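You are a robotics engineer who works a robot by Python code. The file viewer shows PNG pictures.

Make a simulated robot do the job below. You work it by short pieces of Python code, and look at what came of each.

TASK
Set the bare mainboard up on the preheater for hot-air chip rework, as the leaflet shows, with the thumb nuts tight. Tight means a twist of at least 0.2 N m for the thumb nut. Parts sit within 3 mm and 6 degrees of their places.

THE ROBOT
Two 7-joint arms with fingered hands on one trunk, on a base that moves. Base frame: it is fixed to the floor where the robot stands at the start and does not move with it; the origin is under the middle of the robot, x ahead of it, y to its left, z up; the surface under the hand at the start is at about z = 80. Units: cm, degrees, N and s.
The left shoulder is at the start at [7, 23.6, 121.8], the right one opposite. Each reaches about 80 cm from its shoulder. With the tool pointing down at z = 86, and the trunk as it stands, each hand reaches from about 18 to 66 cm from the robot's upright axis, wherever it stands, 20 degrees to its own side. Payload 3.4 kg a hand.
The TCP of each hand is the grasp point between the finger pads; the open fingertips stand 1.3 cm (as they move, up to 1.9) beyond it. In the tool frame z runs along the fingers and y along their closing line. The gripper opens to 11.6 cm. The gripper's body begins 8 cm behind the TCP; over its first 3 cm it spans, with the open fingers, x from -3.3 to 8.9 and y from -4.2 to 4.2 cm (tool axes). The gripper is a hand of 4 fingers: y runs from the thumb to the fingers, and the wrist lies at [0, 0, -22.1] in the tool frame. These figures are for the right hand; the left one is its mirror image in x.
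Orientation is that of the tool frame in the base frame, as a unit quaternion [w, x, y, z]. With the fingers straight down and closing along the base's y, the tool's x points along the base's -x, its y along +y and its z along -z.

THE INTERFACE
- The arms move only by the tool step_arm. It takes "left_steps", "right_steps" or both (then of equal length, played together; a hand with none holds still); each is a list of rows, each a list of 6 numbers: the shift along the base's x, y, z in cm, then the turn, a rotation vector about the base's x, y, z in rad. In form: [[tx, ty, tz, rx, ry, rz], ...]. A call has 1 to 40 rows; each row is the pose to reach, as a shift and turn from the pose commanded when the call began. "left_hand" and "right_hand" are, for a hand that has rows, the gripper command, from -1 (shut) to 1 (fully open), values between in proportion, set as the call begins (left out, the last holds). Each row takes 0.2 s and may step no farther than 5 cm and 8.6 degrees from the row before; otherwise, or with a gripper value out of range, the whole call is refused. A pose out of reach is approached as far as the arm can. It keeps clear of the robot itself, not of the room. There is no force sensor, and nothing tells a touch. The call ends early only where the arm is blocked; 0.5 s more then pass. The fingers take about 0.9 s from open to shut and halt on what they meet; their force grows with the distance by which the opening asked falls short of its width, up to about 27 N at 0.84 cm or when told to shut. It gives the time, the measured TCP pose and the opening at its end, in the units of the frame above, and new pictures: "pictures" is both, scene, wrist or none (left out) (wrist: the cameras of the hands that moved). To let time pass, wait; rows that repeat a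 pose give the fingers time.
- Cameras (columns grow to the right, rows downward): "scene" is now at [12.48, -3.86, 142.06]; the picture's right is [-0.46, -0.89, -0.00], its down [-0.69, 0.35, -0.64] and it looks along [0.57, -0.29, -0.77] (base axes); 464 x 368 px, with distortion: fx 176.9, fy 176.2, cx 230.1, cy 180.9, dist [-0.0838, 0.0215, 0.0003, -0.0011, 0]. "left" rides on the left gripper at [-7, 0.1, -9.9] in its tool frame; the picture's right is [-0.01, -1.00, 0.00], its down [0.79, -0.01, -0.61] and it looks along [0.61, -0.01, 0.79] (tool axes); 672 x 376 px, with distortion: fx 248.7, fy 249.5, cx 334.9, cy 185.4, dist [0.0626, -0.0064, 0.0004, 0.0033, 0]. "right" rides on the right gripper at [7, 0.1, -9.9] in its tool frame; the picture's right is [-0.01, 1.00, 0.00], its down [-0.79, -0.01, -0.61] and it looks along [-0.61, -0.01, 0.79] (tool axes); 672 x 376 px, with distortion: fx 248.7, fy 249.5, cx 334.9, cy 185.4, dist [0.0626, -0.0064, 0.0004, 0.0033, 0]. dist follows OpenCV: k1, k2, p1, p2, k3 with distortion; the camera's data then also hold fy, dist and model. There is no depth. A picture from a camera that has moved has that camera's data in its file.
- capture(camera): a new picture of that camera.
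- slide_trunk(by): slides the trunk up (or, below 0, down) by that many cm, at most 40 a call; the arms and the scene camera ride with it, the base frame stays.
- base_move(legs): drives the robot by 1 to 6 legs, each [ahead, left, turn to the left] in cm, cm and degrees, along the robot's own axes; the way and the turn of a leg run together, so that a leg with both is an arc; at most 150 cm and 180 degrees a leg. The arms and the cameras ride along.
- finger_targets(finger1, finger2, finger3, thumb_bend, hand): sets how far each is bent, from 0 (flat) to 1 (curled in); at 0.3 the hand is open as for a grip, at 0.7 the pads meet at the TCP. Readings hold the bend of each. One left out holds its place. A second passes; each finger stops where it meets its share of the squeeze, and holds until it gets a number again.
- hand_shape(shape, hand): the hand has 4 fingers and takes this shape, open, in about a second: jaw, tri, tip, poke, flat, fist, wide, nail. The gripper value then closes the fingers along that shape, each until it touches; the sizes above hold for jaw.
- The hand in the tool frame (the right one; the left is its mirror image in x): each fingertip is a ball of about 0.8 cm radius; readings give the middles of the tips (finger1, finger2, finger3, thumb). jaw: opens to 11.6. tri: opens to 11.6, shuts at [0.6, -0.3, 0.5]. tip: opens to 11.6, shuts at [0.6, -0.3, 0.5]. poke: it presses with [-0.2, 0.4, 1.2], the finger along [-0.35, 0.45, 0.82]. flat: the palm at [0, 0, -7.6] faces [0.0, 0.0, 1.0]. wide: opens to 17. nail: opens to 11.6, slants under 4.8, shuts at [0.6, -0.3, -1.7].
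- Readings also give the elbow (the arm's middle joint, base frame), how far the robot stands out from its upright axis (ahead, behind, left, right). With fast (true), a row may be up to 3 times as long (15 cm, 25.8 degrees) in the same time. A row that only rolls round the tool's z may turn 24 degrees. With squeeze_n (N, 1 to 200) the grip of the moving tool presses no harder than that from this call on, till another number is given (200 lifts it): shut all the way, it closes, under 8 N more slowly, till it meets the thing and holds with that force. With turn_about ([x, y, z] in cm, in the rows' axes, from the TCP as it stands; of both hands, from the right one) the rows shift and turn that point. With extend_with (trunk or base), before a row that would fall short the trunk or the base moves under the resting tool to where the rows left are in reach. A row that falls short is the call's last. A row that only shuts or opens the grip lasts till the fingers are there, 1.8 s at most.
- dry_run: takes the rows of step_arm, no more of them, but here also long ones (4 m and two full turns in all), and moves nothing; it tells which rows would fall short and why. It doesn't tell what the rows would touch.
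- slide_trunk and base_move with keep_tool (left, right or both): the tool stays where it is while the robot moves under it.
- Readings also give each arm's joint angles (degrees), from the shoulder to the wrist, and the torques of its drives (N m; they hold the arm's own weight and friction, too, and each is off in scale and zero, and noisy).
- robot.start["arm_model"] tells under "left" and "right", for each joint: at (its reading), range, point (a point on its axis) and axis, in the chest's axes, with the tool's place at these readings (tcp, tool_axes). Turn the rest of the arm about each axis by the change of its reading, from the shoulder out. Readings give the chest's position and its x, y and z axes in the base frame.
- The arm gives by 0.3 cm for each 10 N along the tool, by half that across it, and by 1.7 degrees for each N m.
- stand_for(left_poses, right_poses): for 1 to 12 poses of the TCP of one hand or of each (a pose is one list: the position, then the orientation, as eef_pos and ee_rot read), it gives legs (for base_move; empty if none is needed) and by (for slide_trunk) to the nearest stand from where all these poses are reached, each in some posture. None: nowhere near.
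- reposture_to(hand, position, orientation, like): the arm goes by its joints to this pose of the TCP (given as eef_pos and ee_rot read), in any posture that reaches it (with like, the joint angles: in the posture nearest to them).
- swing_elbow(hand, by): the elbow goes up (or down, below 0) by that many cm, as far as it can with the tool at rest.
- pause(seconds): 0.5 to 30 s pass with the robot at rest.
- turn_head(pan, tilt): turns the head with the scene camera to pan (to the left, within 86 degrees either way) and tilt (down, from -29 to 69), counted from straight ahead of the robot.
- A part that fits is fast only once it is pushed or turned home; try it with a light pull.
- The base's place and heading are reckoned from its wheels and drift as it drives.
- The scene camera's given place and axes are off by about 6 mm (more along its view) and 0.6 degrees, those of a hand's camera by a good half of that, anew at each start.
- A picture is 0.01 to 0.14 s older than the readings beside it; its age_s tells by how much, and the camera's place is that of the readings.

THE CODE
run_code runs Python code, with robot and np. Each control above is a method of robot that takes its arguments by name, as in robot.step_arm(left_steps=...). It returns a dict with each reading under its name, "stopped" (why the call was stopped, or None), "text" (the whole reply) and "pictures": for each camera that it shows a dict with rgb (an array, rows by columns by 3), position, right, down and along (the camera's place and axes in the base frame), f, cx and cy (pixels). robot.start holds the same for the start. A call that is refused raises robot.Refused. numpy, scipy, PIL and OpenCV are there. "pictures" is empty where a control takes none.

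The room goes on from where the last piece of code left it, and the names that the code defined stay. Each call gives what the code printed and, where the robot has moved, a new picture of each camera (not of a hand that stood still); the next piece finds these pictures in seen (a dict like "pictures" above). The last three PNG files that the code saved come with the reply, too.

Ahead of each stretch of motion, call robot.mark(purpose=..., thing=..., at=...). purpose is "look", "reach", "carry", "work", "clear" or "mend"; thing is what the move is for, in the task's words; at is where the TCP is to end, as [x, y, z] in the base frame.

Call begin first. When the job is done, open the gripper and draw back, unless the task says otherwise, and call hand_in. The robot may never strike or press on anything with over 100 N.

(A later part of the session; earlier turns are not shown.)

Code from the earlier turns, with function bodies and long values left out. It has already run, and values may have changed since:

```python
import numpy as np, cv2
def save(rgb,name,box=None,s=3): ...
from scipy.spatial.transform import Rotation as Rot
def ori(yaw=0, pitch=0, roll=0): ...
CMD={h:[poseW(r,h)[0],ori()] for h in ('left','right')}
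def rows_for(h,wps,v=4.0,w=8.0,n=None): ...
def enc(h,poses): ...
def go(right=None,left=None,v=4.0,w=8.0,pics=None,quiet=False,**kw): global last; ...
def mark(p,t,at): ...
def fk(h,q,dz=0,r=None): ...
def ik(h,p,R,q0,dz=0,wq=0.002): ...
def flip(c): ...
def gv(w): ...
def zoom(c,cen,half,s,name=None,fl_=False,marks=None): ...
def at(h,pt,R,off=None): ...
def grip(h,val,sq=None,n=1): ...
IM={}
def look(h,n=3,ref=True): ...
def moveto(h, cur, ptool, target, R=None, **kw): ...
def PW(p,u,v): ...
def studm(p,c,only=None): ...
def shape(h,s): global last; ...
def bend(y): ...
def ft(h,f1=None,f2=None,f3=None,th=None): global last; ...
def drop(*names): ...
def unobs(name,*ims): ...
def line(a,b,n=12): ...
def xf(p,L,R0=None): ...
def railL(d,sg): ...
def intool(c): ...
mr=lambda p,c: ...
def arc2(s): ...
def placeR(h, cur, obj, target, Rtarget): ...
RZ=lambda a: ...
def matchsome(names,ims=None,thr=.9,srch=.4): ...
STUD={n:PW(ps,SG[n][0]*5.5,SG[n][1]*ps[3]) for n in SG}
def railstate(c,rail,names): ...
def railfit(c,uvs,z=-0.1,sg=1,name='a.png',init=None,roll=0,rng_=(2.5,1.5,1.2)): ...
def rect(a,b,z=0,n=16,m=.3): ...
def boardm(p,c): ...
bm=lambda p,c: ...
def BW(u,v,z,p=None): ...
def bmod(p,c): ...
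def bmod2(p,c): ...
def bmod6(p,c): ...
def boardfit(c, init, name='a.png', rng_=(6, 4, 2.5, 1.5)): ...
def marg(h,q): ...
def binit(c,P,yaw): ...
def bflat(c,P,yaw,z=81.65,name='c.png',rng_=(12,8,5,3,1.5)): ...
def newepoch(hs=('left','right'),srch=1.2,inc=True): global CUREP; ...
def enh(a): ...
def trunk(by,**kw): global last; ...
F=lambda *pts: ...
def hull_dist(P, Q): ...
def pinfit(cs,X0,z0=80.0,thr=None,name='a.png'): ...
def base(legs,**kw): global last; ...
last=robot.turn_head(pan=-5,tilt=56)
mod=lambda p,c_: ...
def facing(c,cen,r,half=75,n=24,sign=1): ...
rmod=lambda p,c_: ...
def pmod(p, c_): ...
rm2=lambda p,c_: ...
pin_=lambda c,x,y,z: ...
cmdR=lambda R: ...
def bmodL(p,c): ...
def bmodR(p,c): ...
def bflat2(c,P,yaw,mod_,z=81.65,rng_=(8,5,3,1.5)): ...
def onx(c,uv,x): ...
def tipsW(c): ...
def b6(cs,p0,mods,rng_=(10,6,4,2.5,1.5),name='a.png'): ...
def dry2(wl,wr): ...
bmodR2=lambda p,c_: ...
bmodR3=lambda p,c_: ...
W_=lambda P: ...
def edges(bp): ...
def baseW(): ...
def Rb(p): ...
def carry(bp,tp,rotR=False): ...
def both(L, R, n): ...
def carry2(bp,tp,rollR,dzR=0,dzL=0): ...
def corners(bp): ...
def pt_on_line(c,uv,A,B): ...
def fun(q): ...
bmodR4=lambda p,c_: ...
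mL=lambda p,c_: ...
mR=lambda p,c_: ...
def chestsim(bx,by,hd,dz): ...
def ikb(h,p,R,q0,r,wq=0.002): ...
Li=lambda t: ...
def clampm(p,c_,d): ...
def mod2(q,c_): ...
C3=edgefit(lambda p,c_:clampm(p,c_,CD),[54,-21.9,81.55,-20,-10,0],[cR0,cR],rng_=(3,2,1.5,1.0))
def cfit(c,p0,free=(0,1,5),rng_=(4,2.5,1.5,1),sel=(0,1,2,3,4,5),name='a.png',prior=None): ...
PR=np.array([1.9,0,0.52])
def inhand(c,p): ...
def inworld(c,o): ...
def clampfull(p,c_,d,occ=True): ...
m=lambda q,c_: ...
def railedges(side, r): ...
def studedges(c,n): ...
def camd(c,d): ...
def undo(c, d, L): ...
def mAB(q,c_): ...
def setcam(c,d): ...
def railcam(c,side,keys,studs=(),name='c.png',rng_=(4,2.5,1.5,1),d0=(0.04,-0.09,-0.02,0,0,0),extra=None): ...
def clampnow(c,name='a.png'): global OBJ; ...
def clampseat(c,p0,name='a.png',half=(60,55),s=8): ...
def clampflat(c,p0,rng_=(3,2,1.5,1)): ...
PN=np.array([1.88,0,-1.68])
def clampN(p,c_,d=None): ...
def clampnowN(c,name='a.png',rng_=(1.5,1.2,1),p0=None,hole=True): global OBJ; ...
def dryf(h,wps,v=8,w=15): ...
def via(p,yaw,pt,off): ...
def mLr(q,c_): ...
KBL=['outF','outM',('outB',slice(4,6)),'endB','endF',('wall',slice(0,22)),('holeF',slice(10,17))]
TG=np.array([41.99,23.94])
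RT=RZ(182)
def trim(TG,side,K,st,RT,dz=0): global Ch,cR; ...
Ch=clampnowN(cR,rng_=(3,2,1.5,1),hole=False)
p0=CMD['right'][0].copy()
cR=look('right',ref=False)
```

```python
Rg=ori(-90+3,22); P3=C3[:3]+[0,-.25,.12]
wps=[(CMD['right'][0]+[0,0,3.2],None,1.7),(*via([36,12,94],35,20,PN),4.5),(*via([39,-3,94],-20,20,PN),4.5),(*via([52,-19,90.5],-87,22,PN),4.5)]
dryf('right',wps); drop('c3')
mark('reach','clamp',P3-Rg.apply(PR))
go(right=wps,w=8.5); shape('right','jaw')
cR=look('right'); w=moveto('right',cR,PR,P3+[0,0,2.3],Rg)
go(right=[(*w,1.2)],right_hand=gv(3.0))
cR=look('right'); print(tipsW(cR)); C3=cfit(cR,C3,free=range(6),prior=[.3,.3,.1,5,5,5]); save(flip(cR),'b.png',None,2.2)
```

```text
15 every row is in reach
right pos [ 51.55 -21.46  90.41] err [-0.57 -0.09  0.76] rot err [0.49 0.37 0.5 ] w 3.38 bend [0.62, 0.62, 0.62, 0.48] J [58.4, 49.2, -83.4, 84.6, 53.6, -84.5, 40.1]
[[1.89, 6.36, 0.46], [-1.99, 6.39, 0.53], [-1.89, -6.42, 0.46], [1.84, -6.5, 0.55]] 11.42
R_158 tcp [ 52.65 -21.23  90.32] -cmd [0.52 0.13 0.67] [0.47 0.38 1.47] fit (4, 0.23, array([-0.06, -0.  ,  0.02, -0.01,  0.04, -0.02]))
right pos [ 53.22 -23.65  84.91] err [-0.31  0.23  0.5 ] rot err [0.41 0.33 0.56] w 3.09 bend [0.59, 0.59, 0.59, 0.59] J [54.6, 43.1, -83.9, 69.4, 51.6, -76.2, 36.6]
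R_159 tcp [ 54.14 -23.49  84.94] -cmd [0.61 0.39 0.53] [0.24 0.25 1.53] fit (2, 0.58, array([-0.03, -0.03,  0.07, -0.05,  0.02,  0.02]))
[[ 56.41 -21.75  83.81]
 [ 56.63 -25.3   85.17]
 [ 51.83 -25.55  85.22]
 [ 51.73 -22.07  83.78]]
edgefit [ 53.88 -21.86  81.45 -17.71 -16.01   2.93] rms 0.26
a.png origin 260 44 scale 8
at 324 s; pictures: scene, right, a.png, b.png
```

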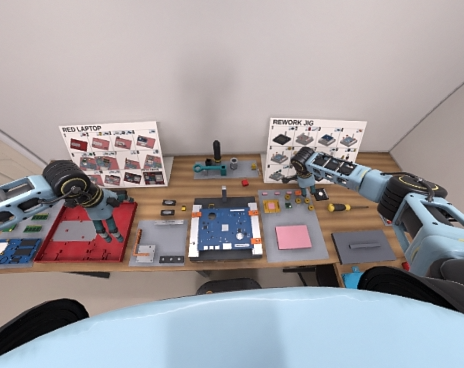

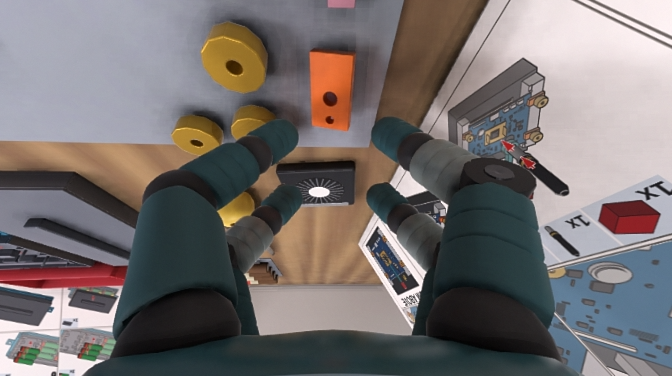

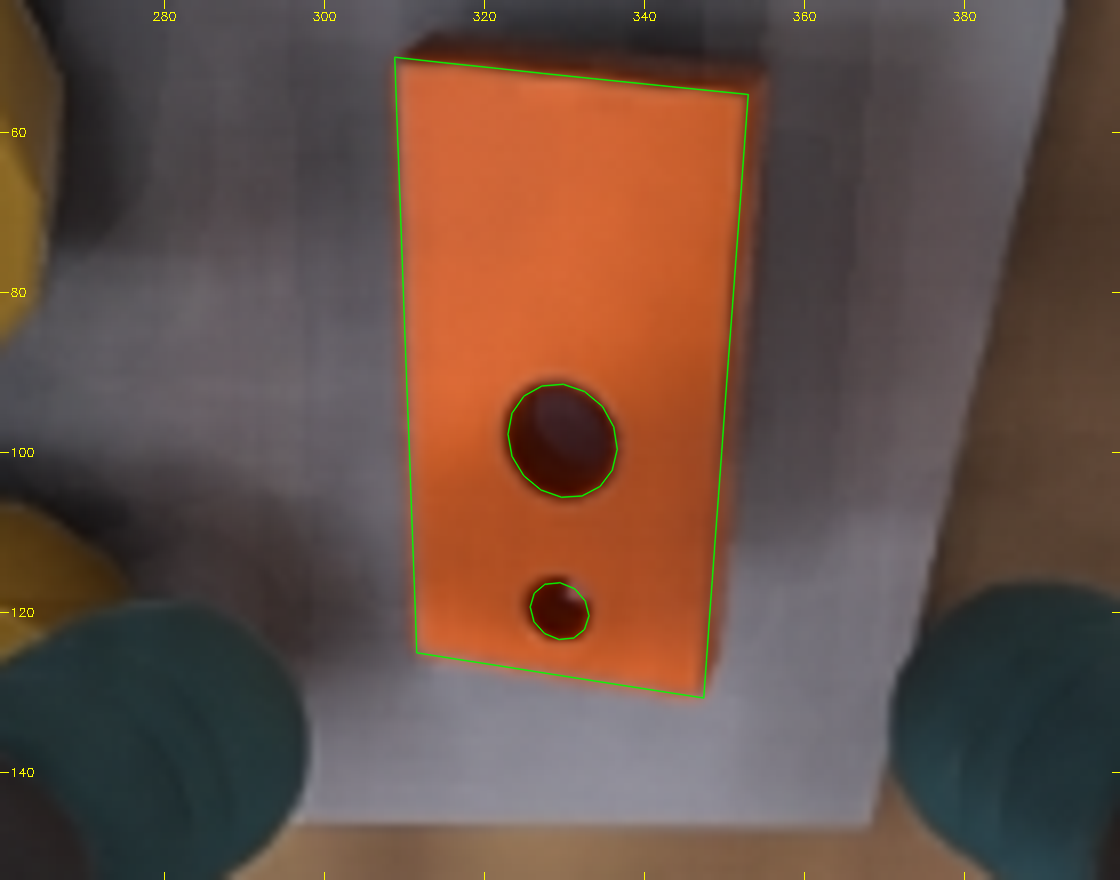

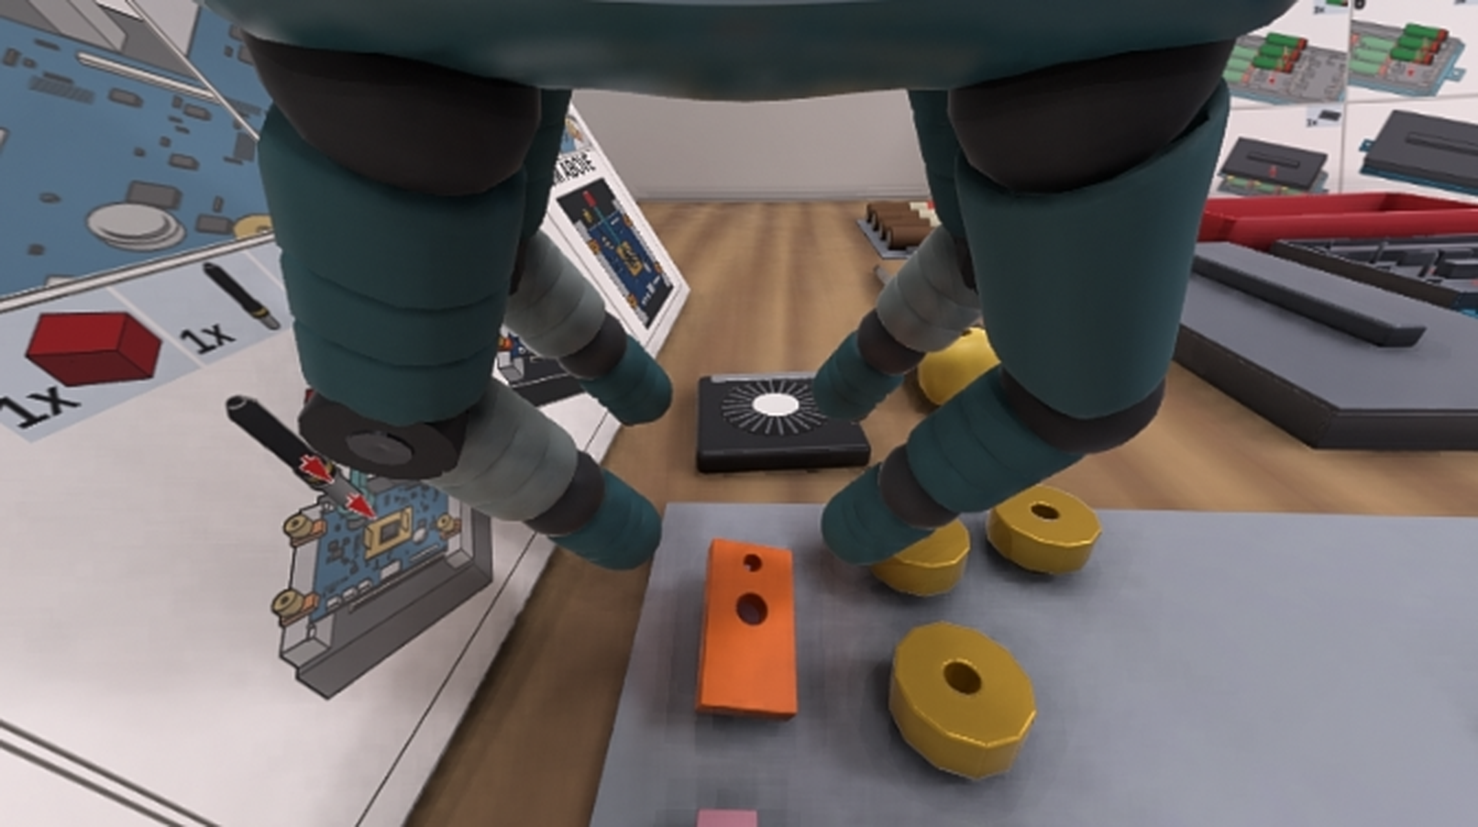

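```python
Rg=Rot.from_euler('y',-4,degrees=True)*ori(-90+1.5,22); P3=np.array([C3[0]+.1,C3[1]-.25,81.45])
w=moveto('right',cR,PR,P3,Rg); go(right=[(*w,.7)])
cR=look('right'); print(tipsW(cR))
grip('right',-1,8); cR=look('right'); print(tipsW(cR)); Ch=cfit(cR,C3,free=range(6),sel=(2,3,4,5),prior=[.5,.5,.3,10,10,10],rng_=(8,5,3,2,1),name='b.png'); OBJ=inhand(cR,Ch)
```

```text
right pos [ 53.15 -23.78  82.59] err [-0.18  0.28  0.48] rot err [0.3  0.25 0.58] w 3.01 bend [0.6, 0.6, 0.6, 0.6] J [51.8, 42.7, -84.1, 68.4, 48.1, -71.3, 41.3]
R_160 tcp [ 54.09 -23.6   82.65] -cmd [0.76 0.47 0.54] [0.32 0.38 1.38] fit (2, 1.41, array([-0.1 ,  0.04,  0.03, -0.01,  0.04, -0.04]))
[[ 56.43 -21.96  81.65]
 [ 56.4  -25.48  82.98]
 [ 51.84 -25.58  82.76]
 [ 51.8  -22.1   81.34]]
right pos [ 53.16 -23.78  82.62] err [-0.17  0.28  0.51] rot err [0.3  0.25 0.58] w 1.19 bend [0.64, 0.7, 0.7, 0.64] J [51.8, 42.7, -84.0, 68.5, 48.1, -71.3, 41.3]
[[1.88, 1.69, 0.58], [-1.89, 0.8, 0.54], [-1.92, -0.75, 0.56], [1.92, -1.84, 0.52]]
R_161 tcp [ 54.03 -23.58  82.66] -cmd [0.7  0.48 0.55] [0.36 0.38 1.4 ] fit (1, 0.72, array([-0.15,  0.05,  0.03,  0.01,  0.05, -0.05]))
[[ 55.77 -22.01  81.54]
 [ 54.86 -25.52  82.92]
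 [ 53.32 -25.59  82.81]
 [ 52.24 -22.03  81.34]]
edgefit [ 53.94 -21.86  81.5  -15.26 -14.2    2.48] rms 0.19
b.png origin 261 79 scale 8
at 326 s; pictures: scene, right, b.png
```

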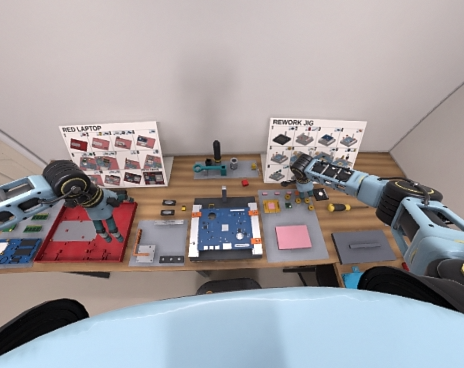

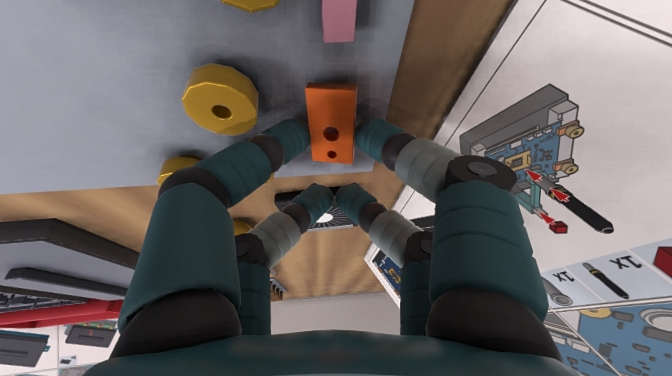

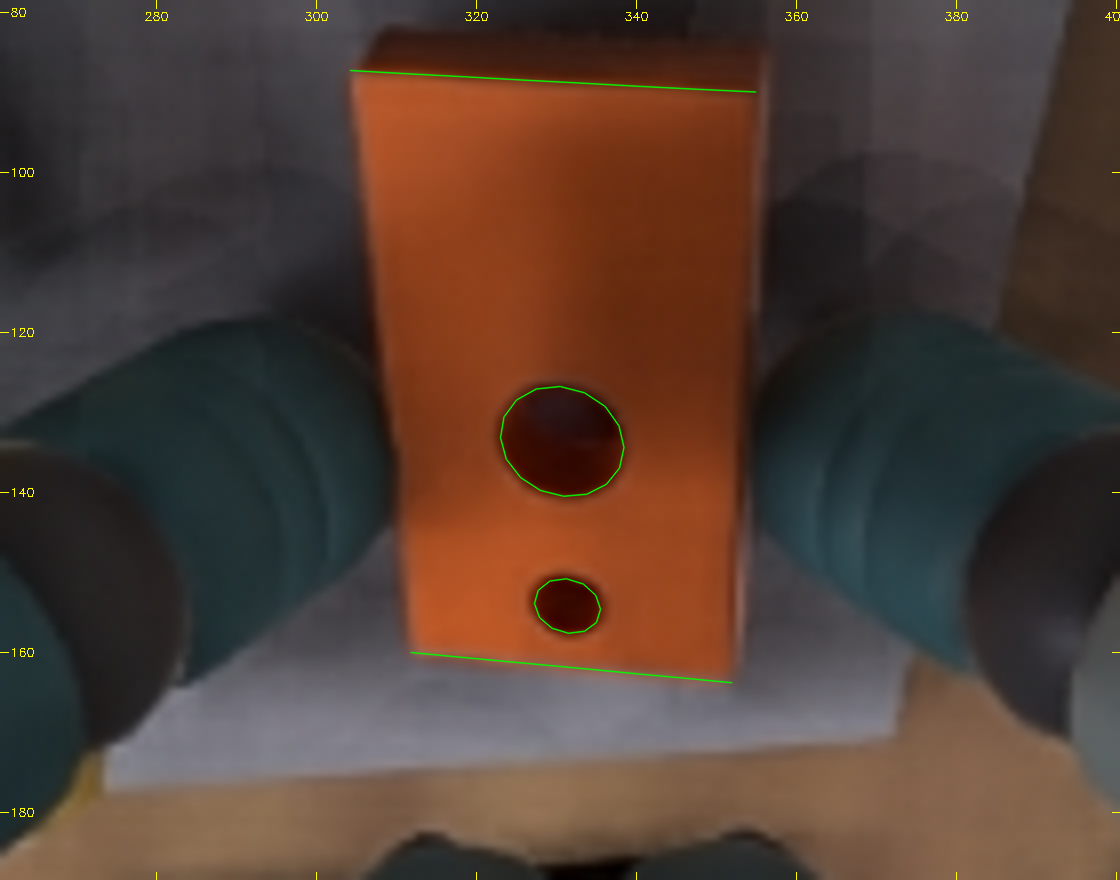

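```python
mark('carry','clamp',at('right',[*STUD['FL'],88.2],ori(90,7),PR))
go(right=[(CMD['right'][0]+[0,0,3.2],None,.8)])
cR=look('right'); print(last['right_fingertips']); Ch=clampnowN(cR,rng_=(5,3,2,1),hole=False); save(flip(cR),'c.png',None,2.2)
w=placeR('right',cR,OBJ,[*STUD['FL'],90.7],RZ(182)); print(np.degrees((w[1]*ori(90).inv()).as_rotvec()))
wps=[(*via([49,-15,91],-65,20,OBJ[0]),3.5),(*via([39,-2,92.5],-15,15,OBJ[0]),4),(*via([35,12,92.5],35,10,OBJ[0]),4),(*via([32,21,91.8],75,8,OBJ[0]),3.5),(w[0]+[.7,0.2,0],w[1],2)]
dryf('right',wps)
```

```text
right pos [ 52.83 -23.89  85.74] err [-0.5   0.17  0.43] rot err [0.3  0.25 0.58] w 1.25 bend [0.65, 0.71, 0.71, 0.64] J [53.5, 46.8, -82.7, 75.5, 48.8, -75.6, 41.7]
R_162 tcp [ 53.91 -23.71  85.83] -cmd [0.58 0.36 0.52] [0.33 0.28 1.37] fit (1, 0.25, array([-0.07,  0.02,  0.01,  0.01,  0.03, -0.02]))
[[1.89, 1.65, 0.37], [-1.88, 0.59, 0.26], [-1.95, -0.58, 0.27], [1.85, -1.66, 0.45]]
edgefit [ 53.89 -21.98  84.71 -17.09  -7.7    1.38] rms 0.13
in hand [ 2.02 -0.06  0.39] hole bottom [ 53.97 -22.14  84.19]
a.png origin 276 85 scale 8
[ 5.3  -3.72  0.68]
20 right hand would fall short: row 20 (row 20: the arm would meet the robot's body; short by 1.1 cm and 223.0 degrees; another posture of the arm reaches the last pose; with extend_with the robot looks for a place from which the rows are in reach)
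at 328 s; pictures: scene, right, a.png, c.png
```

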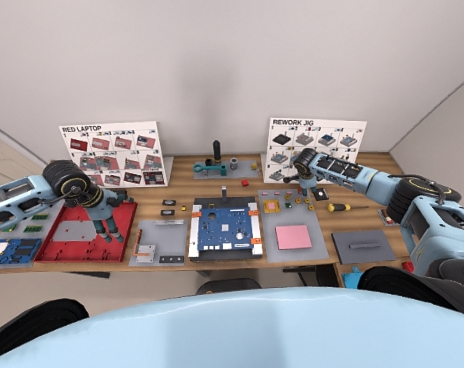

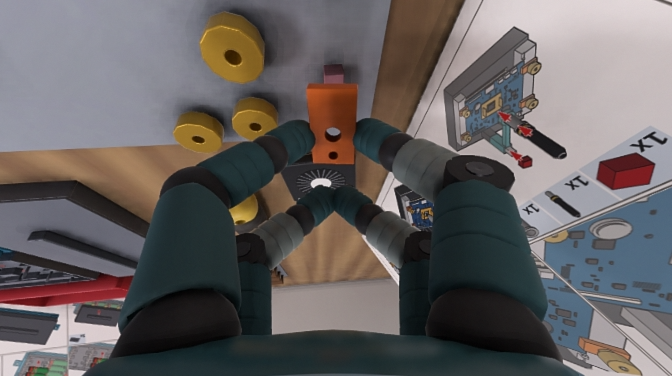

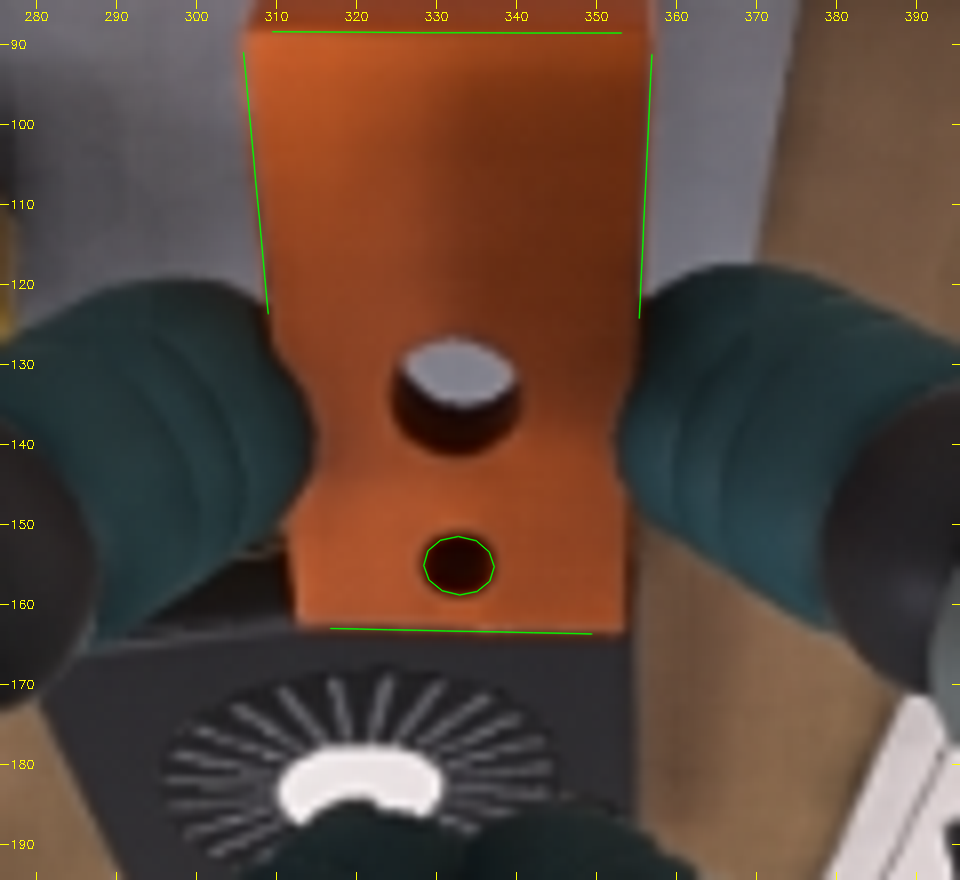

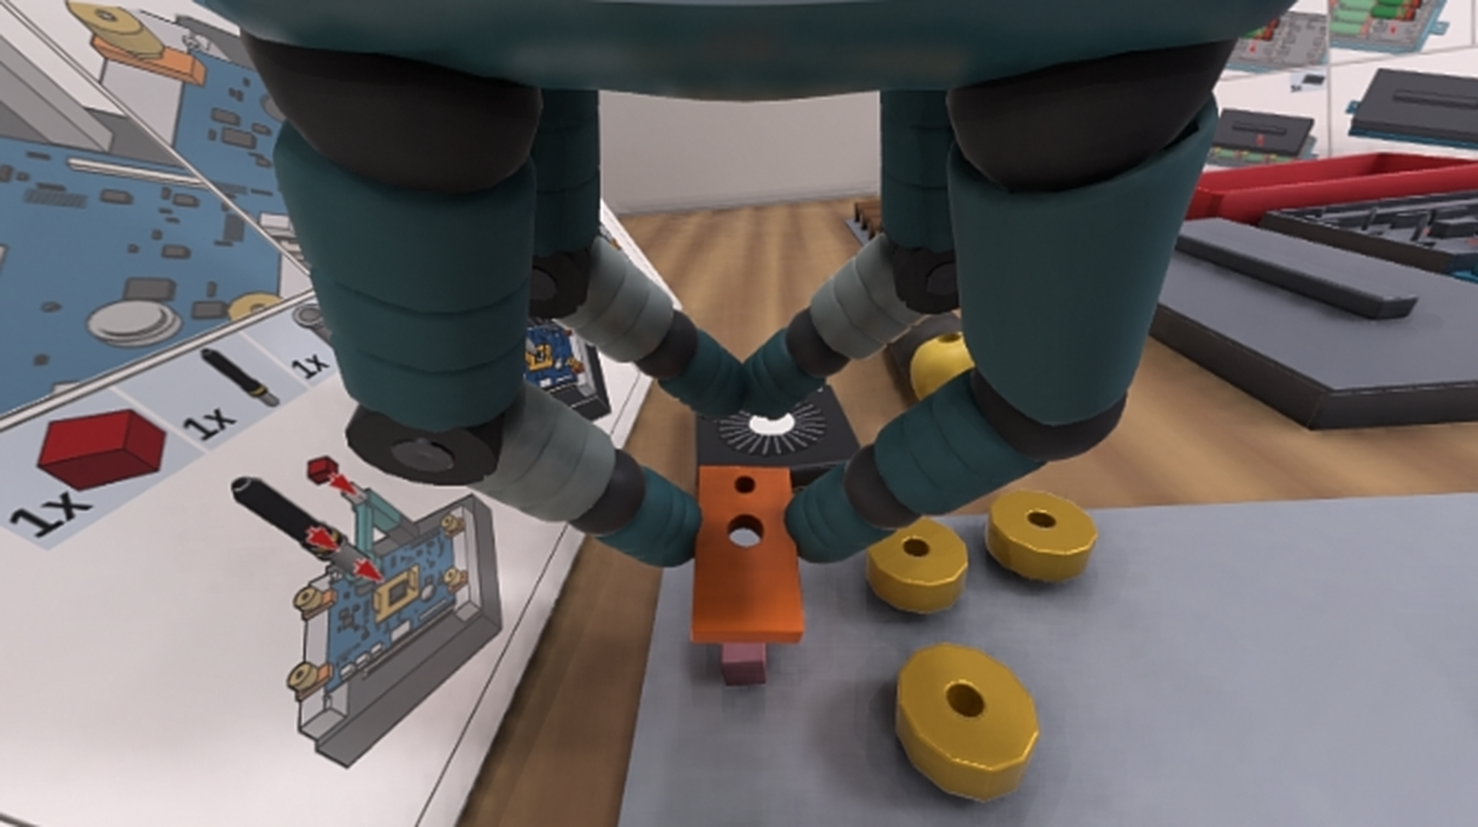

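```python
def dryx(h,wps,v=4,w=8.5):
    ps=rows_for(h,wps,v,w); t=robot.dry_run(**{h+'_steps':enc(h,ps[:40])}); print(len(ps),t['text'].split('\n')[0][:230])
dryx('right',wps)
wf=(w[0]+[.7,0.2,0],w[1],2)
dryx('right',wps[:3]+[(*via([33,20,91.8],70,8,OBJ[0]),3.5),wf])
dryx('right',[(*via([47,-13,91],-50,20,OBJ[0]),3.5),(*via([39,0,92.5],20,10,OBJ[0]),4),(*via([35,12,92.5],75,8,OBJ[0]),4),wf])
dryx('right',[(*via([47,-13,91],-50,20,OBJ[0]),3.5),(*via([40,0,92.5],20,10,OBJ[0]),4),(*via([37,18,92.5],80,8,OBJ[0]),4),wf,(w[0]+[.7,.2,-3],w[1],2)])
q,e=ik('right',w[0],w[1],np.array([35,-10,-70,80,26,-90,-100.])); print(q,e,fk('right',q)[2])
```

```text
23 right hand would fall short: row 23 (row 23: the arm would meet the robot's body; short by 1.1 cm and 221.0 degrees; another posture of the arm reaches the last pose; with extend_with the robot looks for a place from which the row
24 right hand would fall short: row 24 (row 24: the arm would meet the robot's body; short by 1.1 cm and 227.0 degrees; another posture of the arm reaches the last pose; with extend_with the robot looks for a place from which the row
28 right hand would fall short: row 28 (row 28: the arm would meet the robot's body; short by 1.2 cm and 233.0 degrees; another posture of the arm reaches the last pose; with extend_with the robot looks for a place from which the row
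29 right hand would fall short: row 27 (row 27: the arm would meet the robot's body; short by 1.2 cm and 235.0 degrees; another posture of the arm reaches the last pose; with extend_with the robot looks for a place from which the row
[ 30.19  -3.13 -75.25  92.37  26.05 -96.2  -98.73] 0.0002960464228422352 [[  9.1   -4.54 131.99]
 [  9.4  -11.23 132.  ]
 [ 13.5  -10.6  124.92]
 [ 23.49  -6.36 108.89]
 [ 26.18   3.4  108.45]
 [ 28.85  23.41 112.73]
 [ 29.2   23.92 107.27]]
at 328 s; pictures: scene
```

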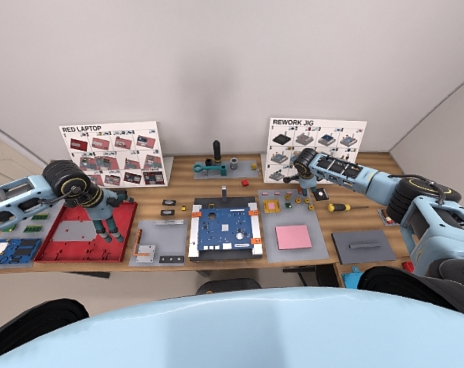

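```python
_enc0=enc
def enc(h,ps):
    rows=np.array(_enc0(h,ps),float); prev=np.zeros(3)
    for r in rows:
        n=np.linalg.norm(r[3:])
        if n>1e-6:
            c=[r[3:]*(1+k*2*np.pi/n) for k in(-1,0,1)]; r[3:]=min(c,key=lambda x:np.linalg.norm(x-prev))
        prev=r[3:].copy()
    return rows.tolist()
dryx('right',wps)
```

```text
23 every row is in reach
at 328 s; pictures: scene
```

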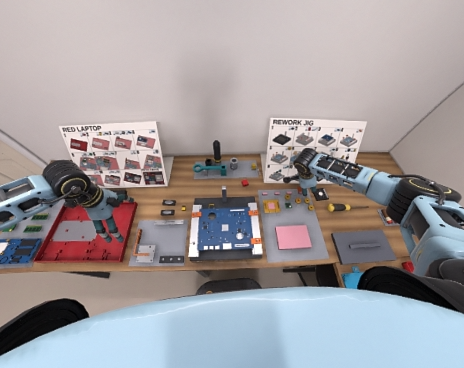

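```python
go(right=wps,w=8.5)
cR=look('right',ref=False); save(flip(cR),'b.png',None,2.2)
KFL=['outF',('outM',slice(2,12)),'endF','endB',('wall',slice(0,2)),('wall',slice(8,21))]
railcam(cR,'L',KFL,['BL'],d0=np.zeros(6),rng_=(5,3,2,1.5,1)); Ch=clampnowN(cR,rng_=(4,3,2,1),hole=False)
```

```text
right pos [30.67 25.95 91.41] err [-0.31  0.28  0.67] rot err [-0.13 -0.11  0.44] w 1.25 bend [0.65, 0.71, 0.71, 0.64] J [67.4, -4.6, -105.9, 91.7, 61.2, -73.8, -75.2]
R_163 tcp [30.87 25.62 91.35] -cmd [-0.11 -0.05  0.61] [-0.16 -0.15  1.38] fit None
edgefit [-0.04 -0.04  0.03  0.05  0.12 -0.07] rms 0.25
c.png origin 0 0 scale 2
edgefit [  30.98   23.52   90.83    0.18    8.09 -177.55] rms 0.37
in hand [ 2.11 -0.06  0.38] hole bottom [30.98 23.57 90.28]
a.png origin 276 85 scale 8
at 333 s; pictures: scene, right, b.png, c.png, a.png
```

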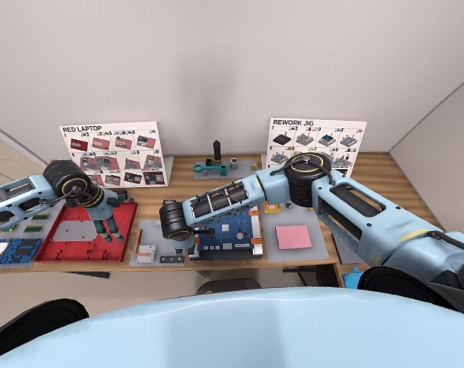

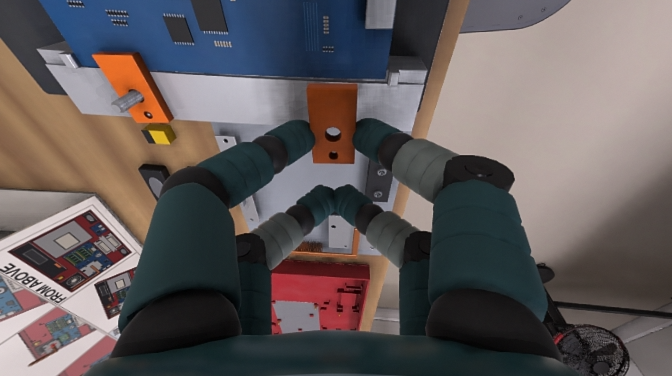

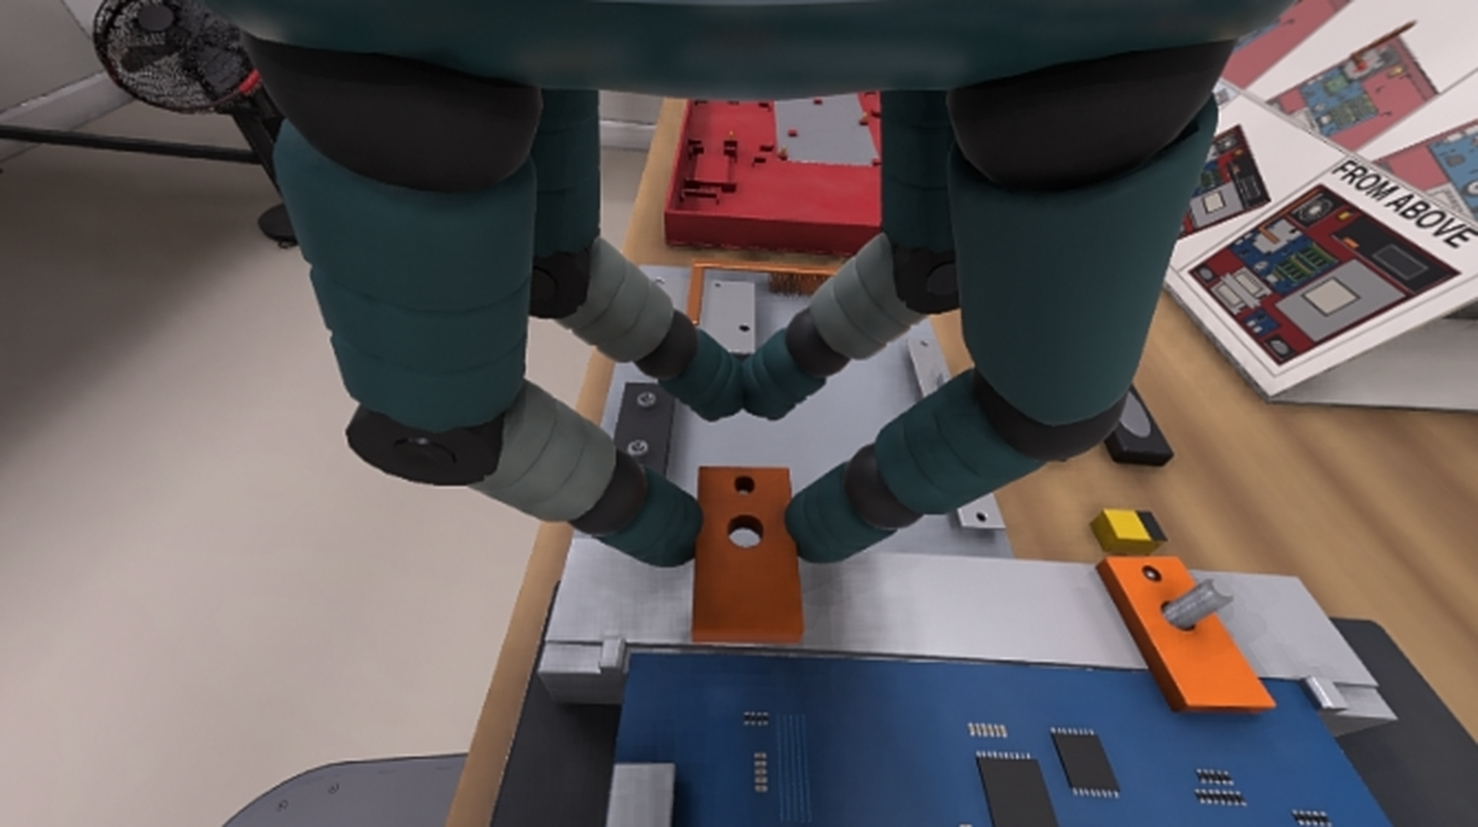

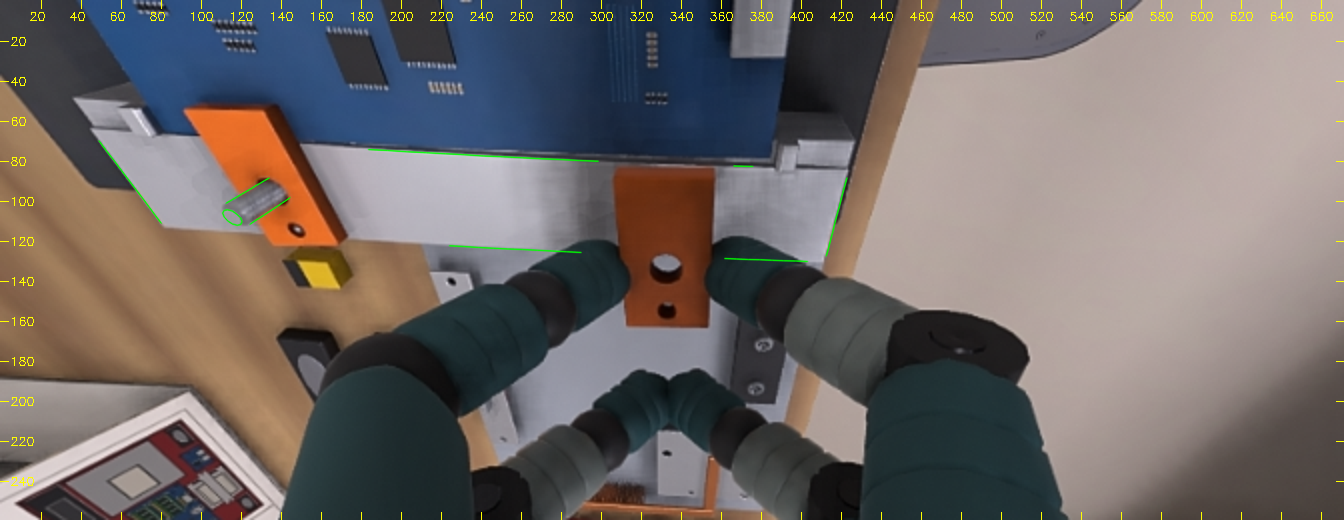

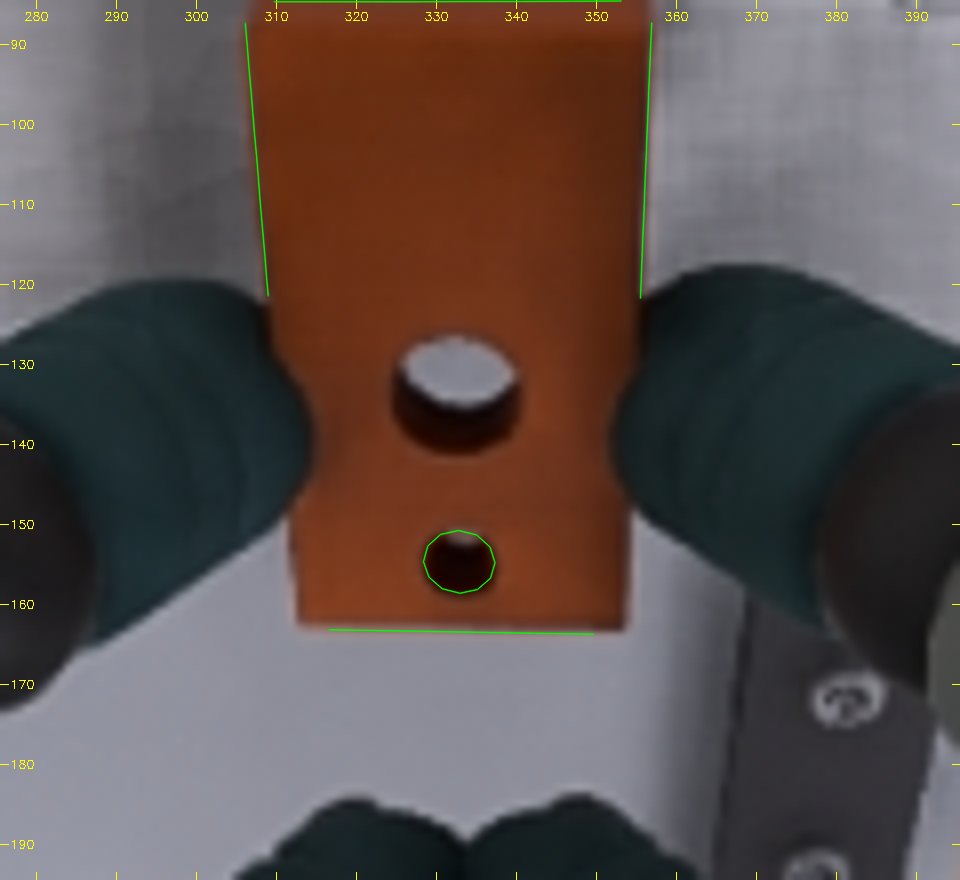

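```python
OBJ=inhand(IM['R_162'],np.array([53.89,-21.98,84.71,-17.09,-7.7,1.38]))
KFL=[('outM',slice(2,12)),'endF','endB',('outB',slice(0,5)),('wall',slice(0,2)),('wall',slice(8,21))]
railcam(cR,'L',KFL,['BL'],d0=np.zeros(6),rng_=(2,1.5,1),name=None); Ch=clampnowN(cR,rng_=(1.2,1))
TG=np.array([30.99,23.89]); RT=RZ(182)
w=placeR('right',cR,OBJ,[*TG,89.75],RT); go(right=[(*w,.6)],w=3)
cR=look('right',ref=False); railcam(cR,'L',KFL,['BL'],d0=np.zeros(6)); Ch=clampnowN(cR,'b.png',rng_=(1.5,1.2,1))
hb=Ch[:3]+Rb(Ch).apply([0,0,-.55]); print(hb[:2]-TG, np.degrees((Rb(Ch)*RT.inv()).as_rotvec()))
```

```text
edgefit [ 0.02 -0.02  0.    0.08  0.04  0.05] rms 0.24
edgefit [  30.99   23.62   90.8    -0.08    1.3  -177.94] rms 0.21
in hand [ 2.01 -0.06  0.42] hole bottom [30.98 23.63 90.25]
a.png origin 276 85 scale 8
right pos [30.76 26.14 90.2 ] err [-0.22  0.2   0.54] rot err [-0.37  0.11  0.56] w 1.32 bend [0.66, 0.71, 0.71, 0.64] J [66.2, -6.2, -106.8, 88.5, 61.2, -73.4, -76.2]
R_164 tcp [30.84 25.87 90.29] -cmd [-0.14 -0.07  0.63] [-0.4   0.12  1.51] fit None
edgefit [ 0.05 -0.05 -0.05  0.09  0.1  -0.04] rms 0.25
c.png origin 0 0 scale 2
edgefit [  31.11   23.82   89.79   -3.55   -1.46 -177.94] rms 0.24
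in hand [ 2.05 -0.13  0.32] hole bottom [31.09 23.81 89.24]
b.png origin 276 85 scale 8
[ 0.1  -0.08] [-0.98  2.27  0.02]
at 335 s; pictures: scene, right, a.png, c.png, b.png
```

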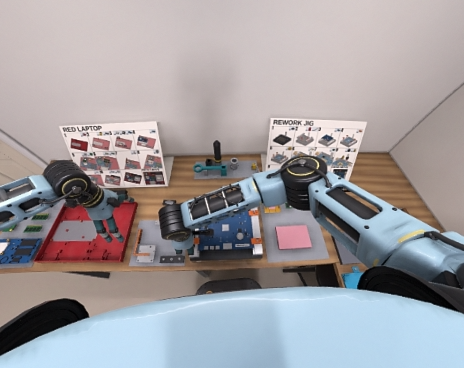

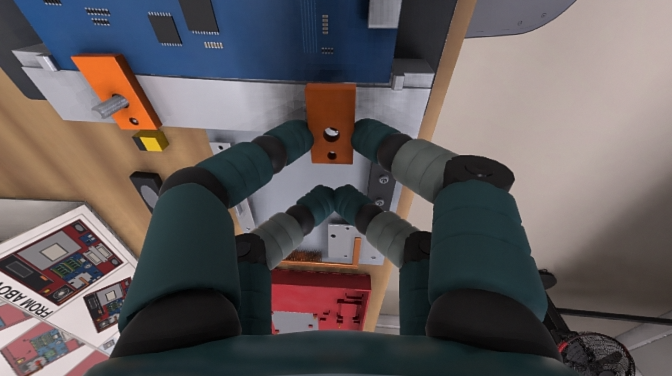

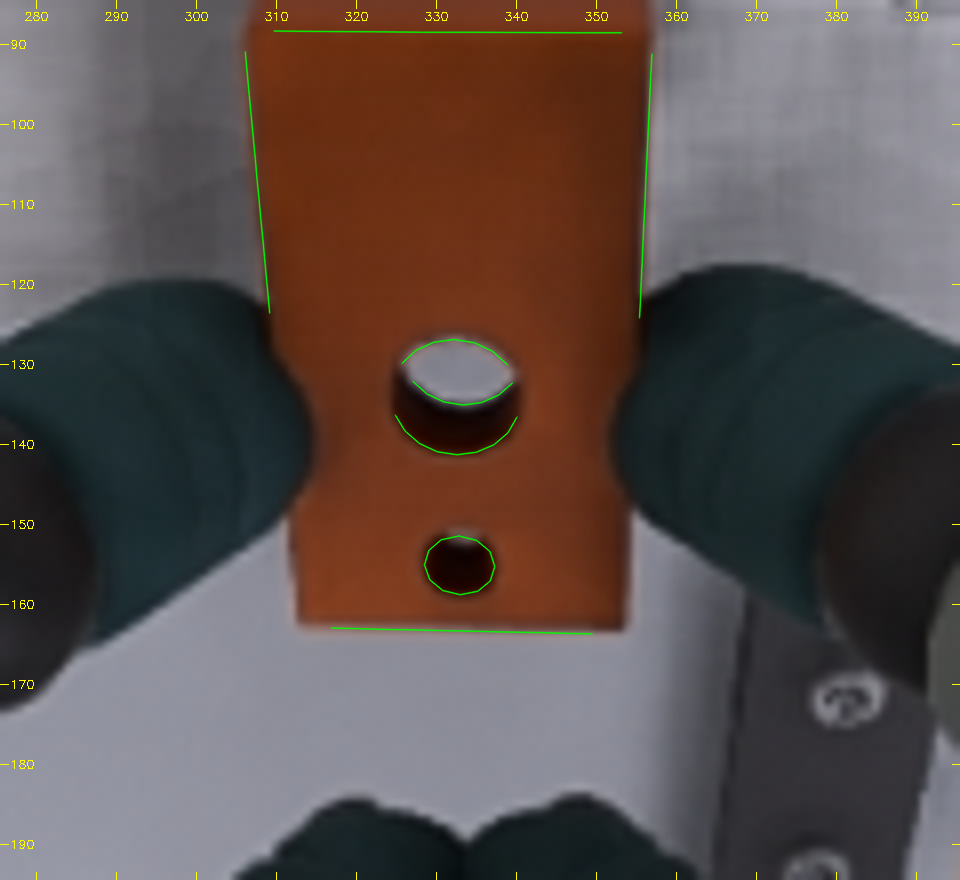

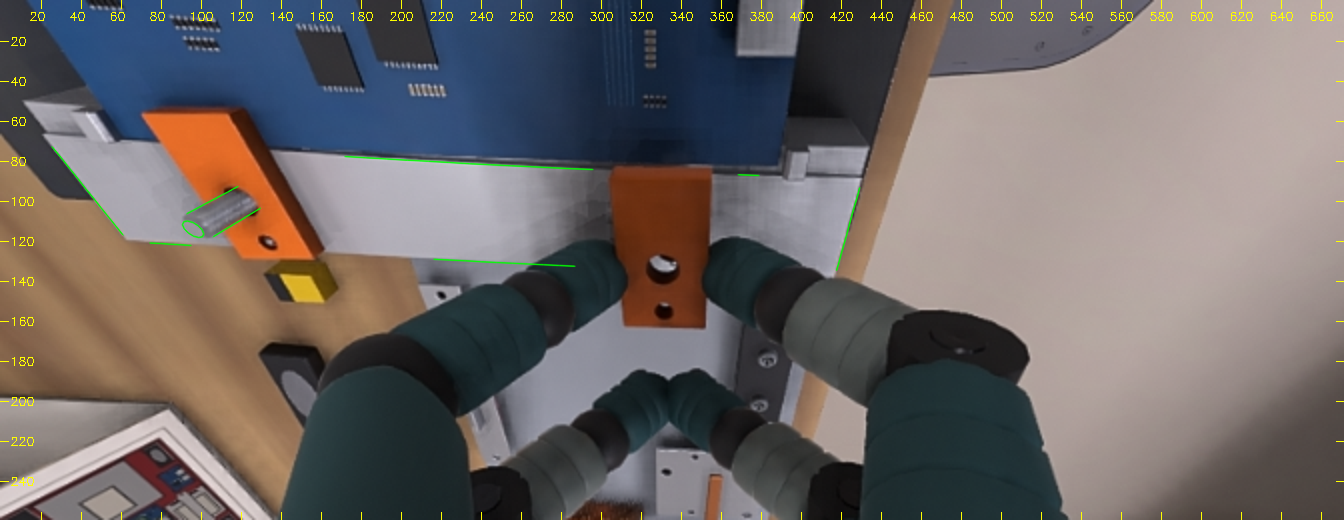

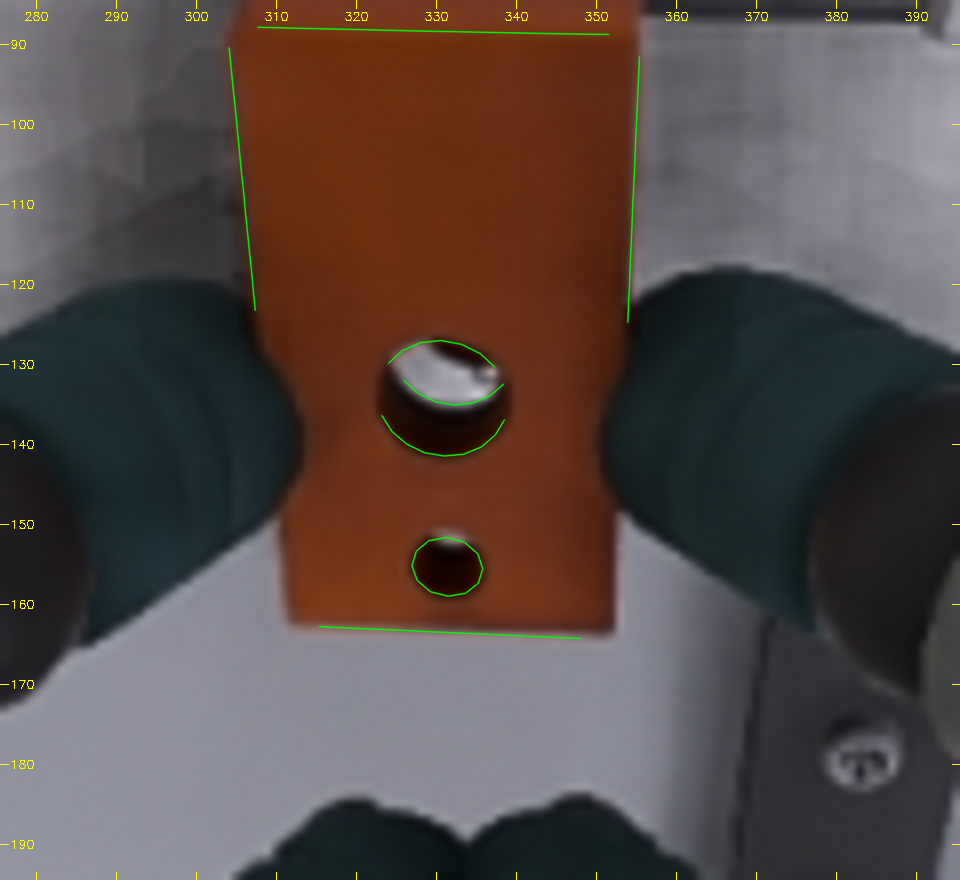

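```python
p0=CMD['right'][0].copy()
go(right=[(p0+[-.11,.05,-.1],None,.4),(p0+[-.11,.05,-.95],None,.27)])
cR=look('right',ref=False); railcam(cR,'L',KFL,['BL'],d0=np.zeros(6),name=None); Ch=clampnowN(cR,rng_=(2,1.5,1),hole=False)
```

```text
right pos [30.72 26.08 89.25] err [-0.15  0.08  0.54] rot err [-0.37  0.11  0.56] w 1.32 bend [0.66, 0.71, 0.71, 0.64] J [65.2, -6.5, -107.6, 87.3, 60.4, -72.5, -76.4]
R_165 tcp [30.86 25.92 89.28] -cmd [-0.02 -0.07  0.58] [-0.48  0.1   1.5 ] fit None
edgefit [-0.08 -0.13 -0.01  0.09  0.13 -0.07] rms 0.28
edgefit [  30.99   23.77   88.84   -1.89   -0.93 -177.92] rms 0.21
in hand [ 2.07 -0.12  0.31] hole bottom [30.98 23.77 88.29]
a.png origin 276 85 scale 8
at 336 s; pictures: scene, right, a.png
```

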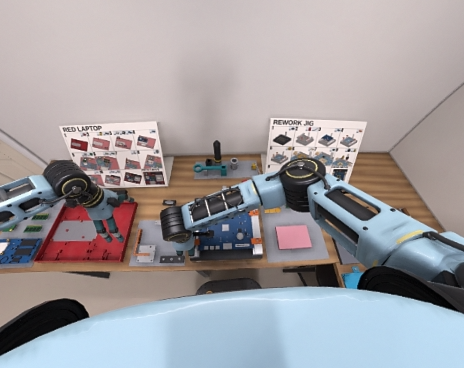

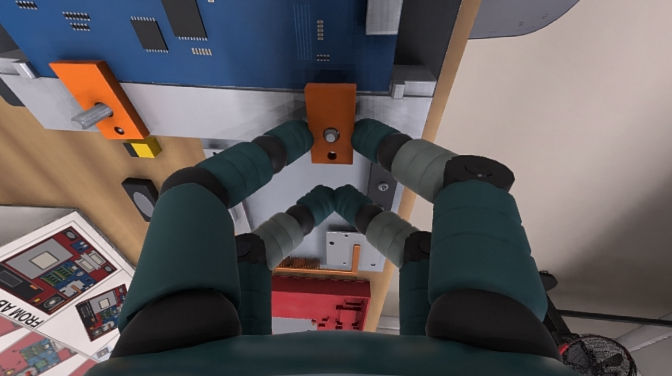

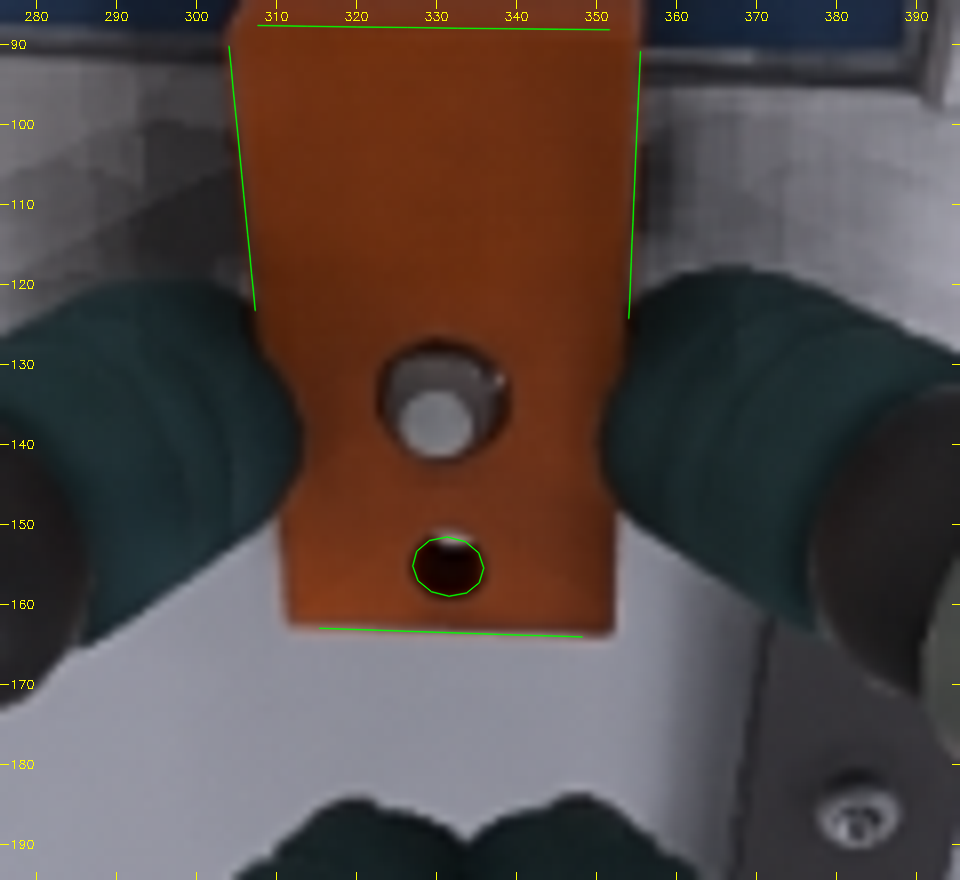

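```python
p0=CMD['right'][0].copy()
go(right=[(p0+[0,.15,-.68],None,.3)])
mark('clear','clamp',CMD['right'][0]+[0,0,3])
grip('right',gv(3.6),200)
cR=look('right',ref=False); railcam(cR,'L',KFL,['BL'],d0=np.zeros(6),name=None); p=clampseat(cR,[31.0,23.9,87.4,0,0,-178])
```

```text
right pos [30.57 26.22 88.69] err [-0.31  0.08  0.66] rot err [-0.37  0.11  0.56] w 1.32 bend [0.66, 0.71, 0.71, 0.63] J [64.4, -7.2, -108.1, 85.9, 60.0, -71.8, -76.7]
right pos [30.53 26.24 88.66] err [-0.34  0.09  0.63] rot err [-0.54  0.26  0.49] w 3.82 bend [0.54, 0.58, 0.58, 0.57] J [64.5, -7.2, -108.0, 85.8, 60.2, -72.0, -76.8]
[[1.91, 3.11, 0.37], [-1.97, 2.56, 0.46], [-1.85, -2.43, 0.48], [1.86, -2.61, 0.39]]
R_166 tcp [30.85 26.09 88.63] -cmd [-0.02 -0.05  0.6 ] [-0.57  0.19  1.5 ] fit None
edgefit [-0.14 -0.06  0.04  0.11  0.13 -0.07] rms 0.3
edgefit [  30.95   23.91   87.42    0.08   -0.63 -177.16] rms 0.17
a.png origin 271 68 scale 8
at 338 s; pictures: scene, right, a.png
```

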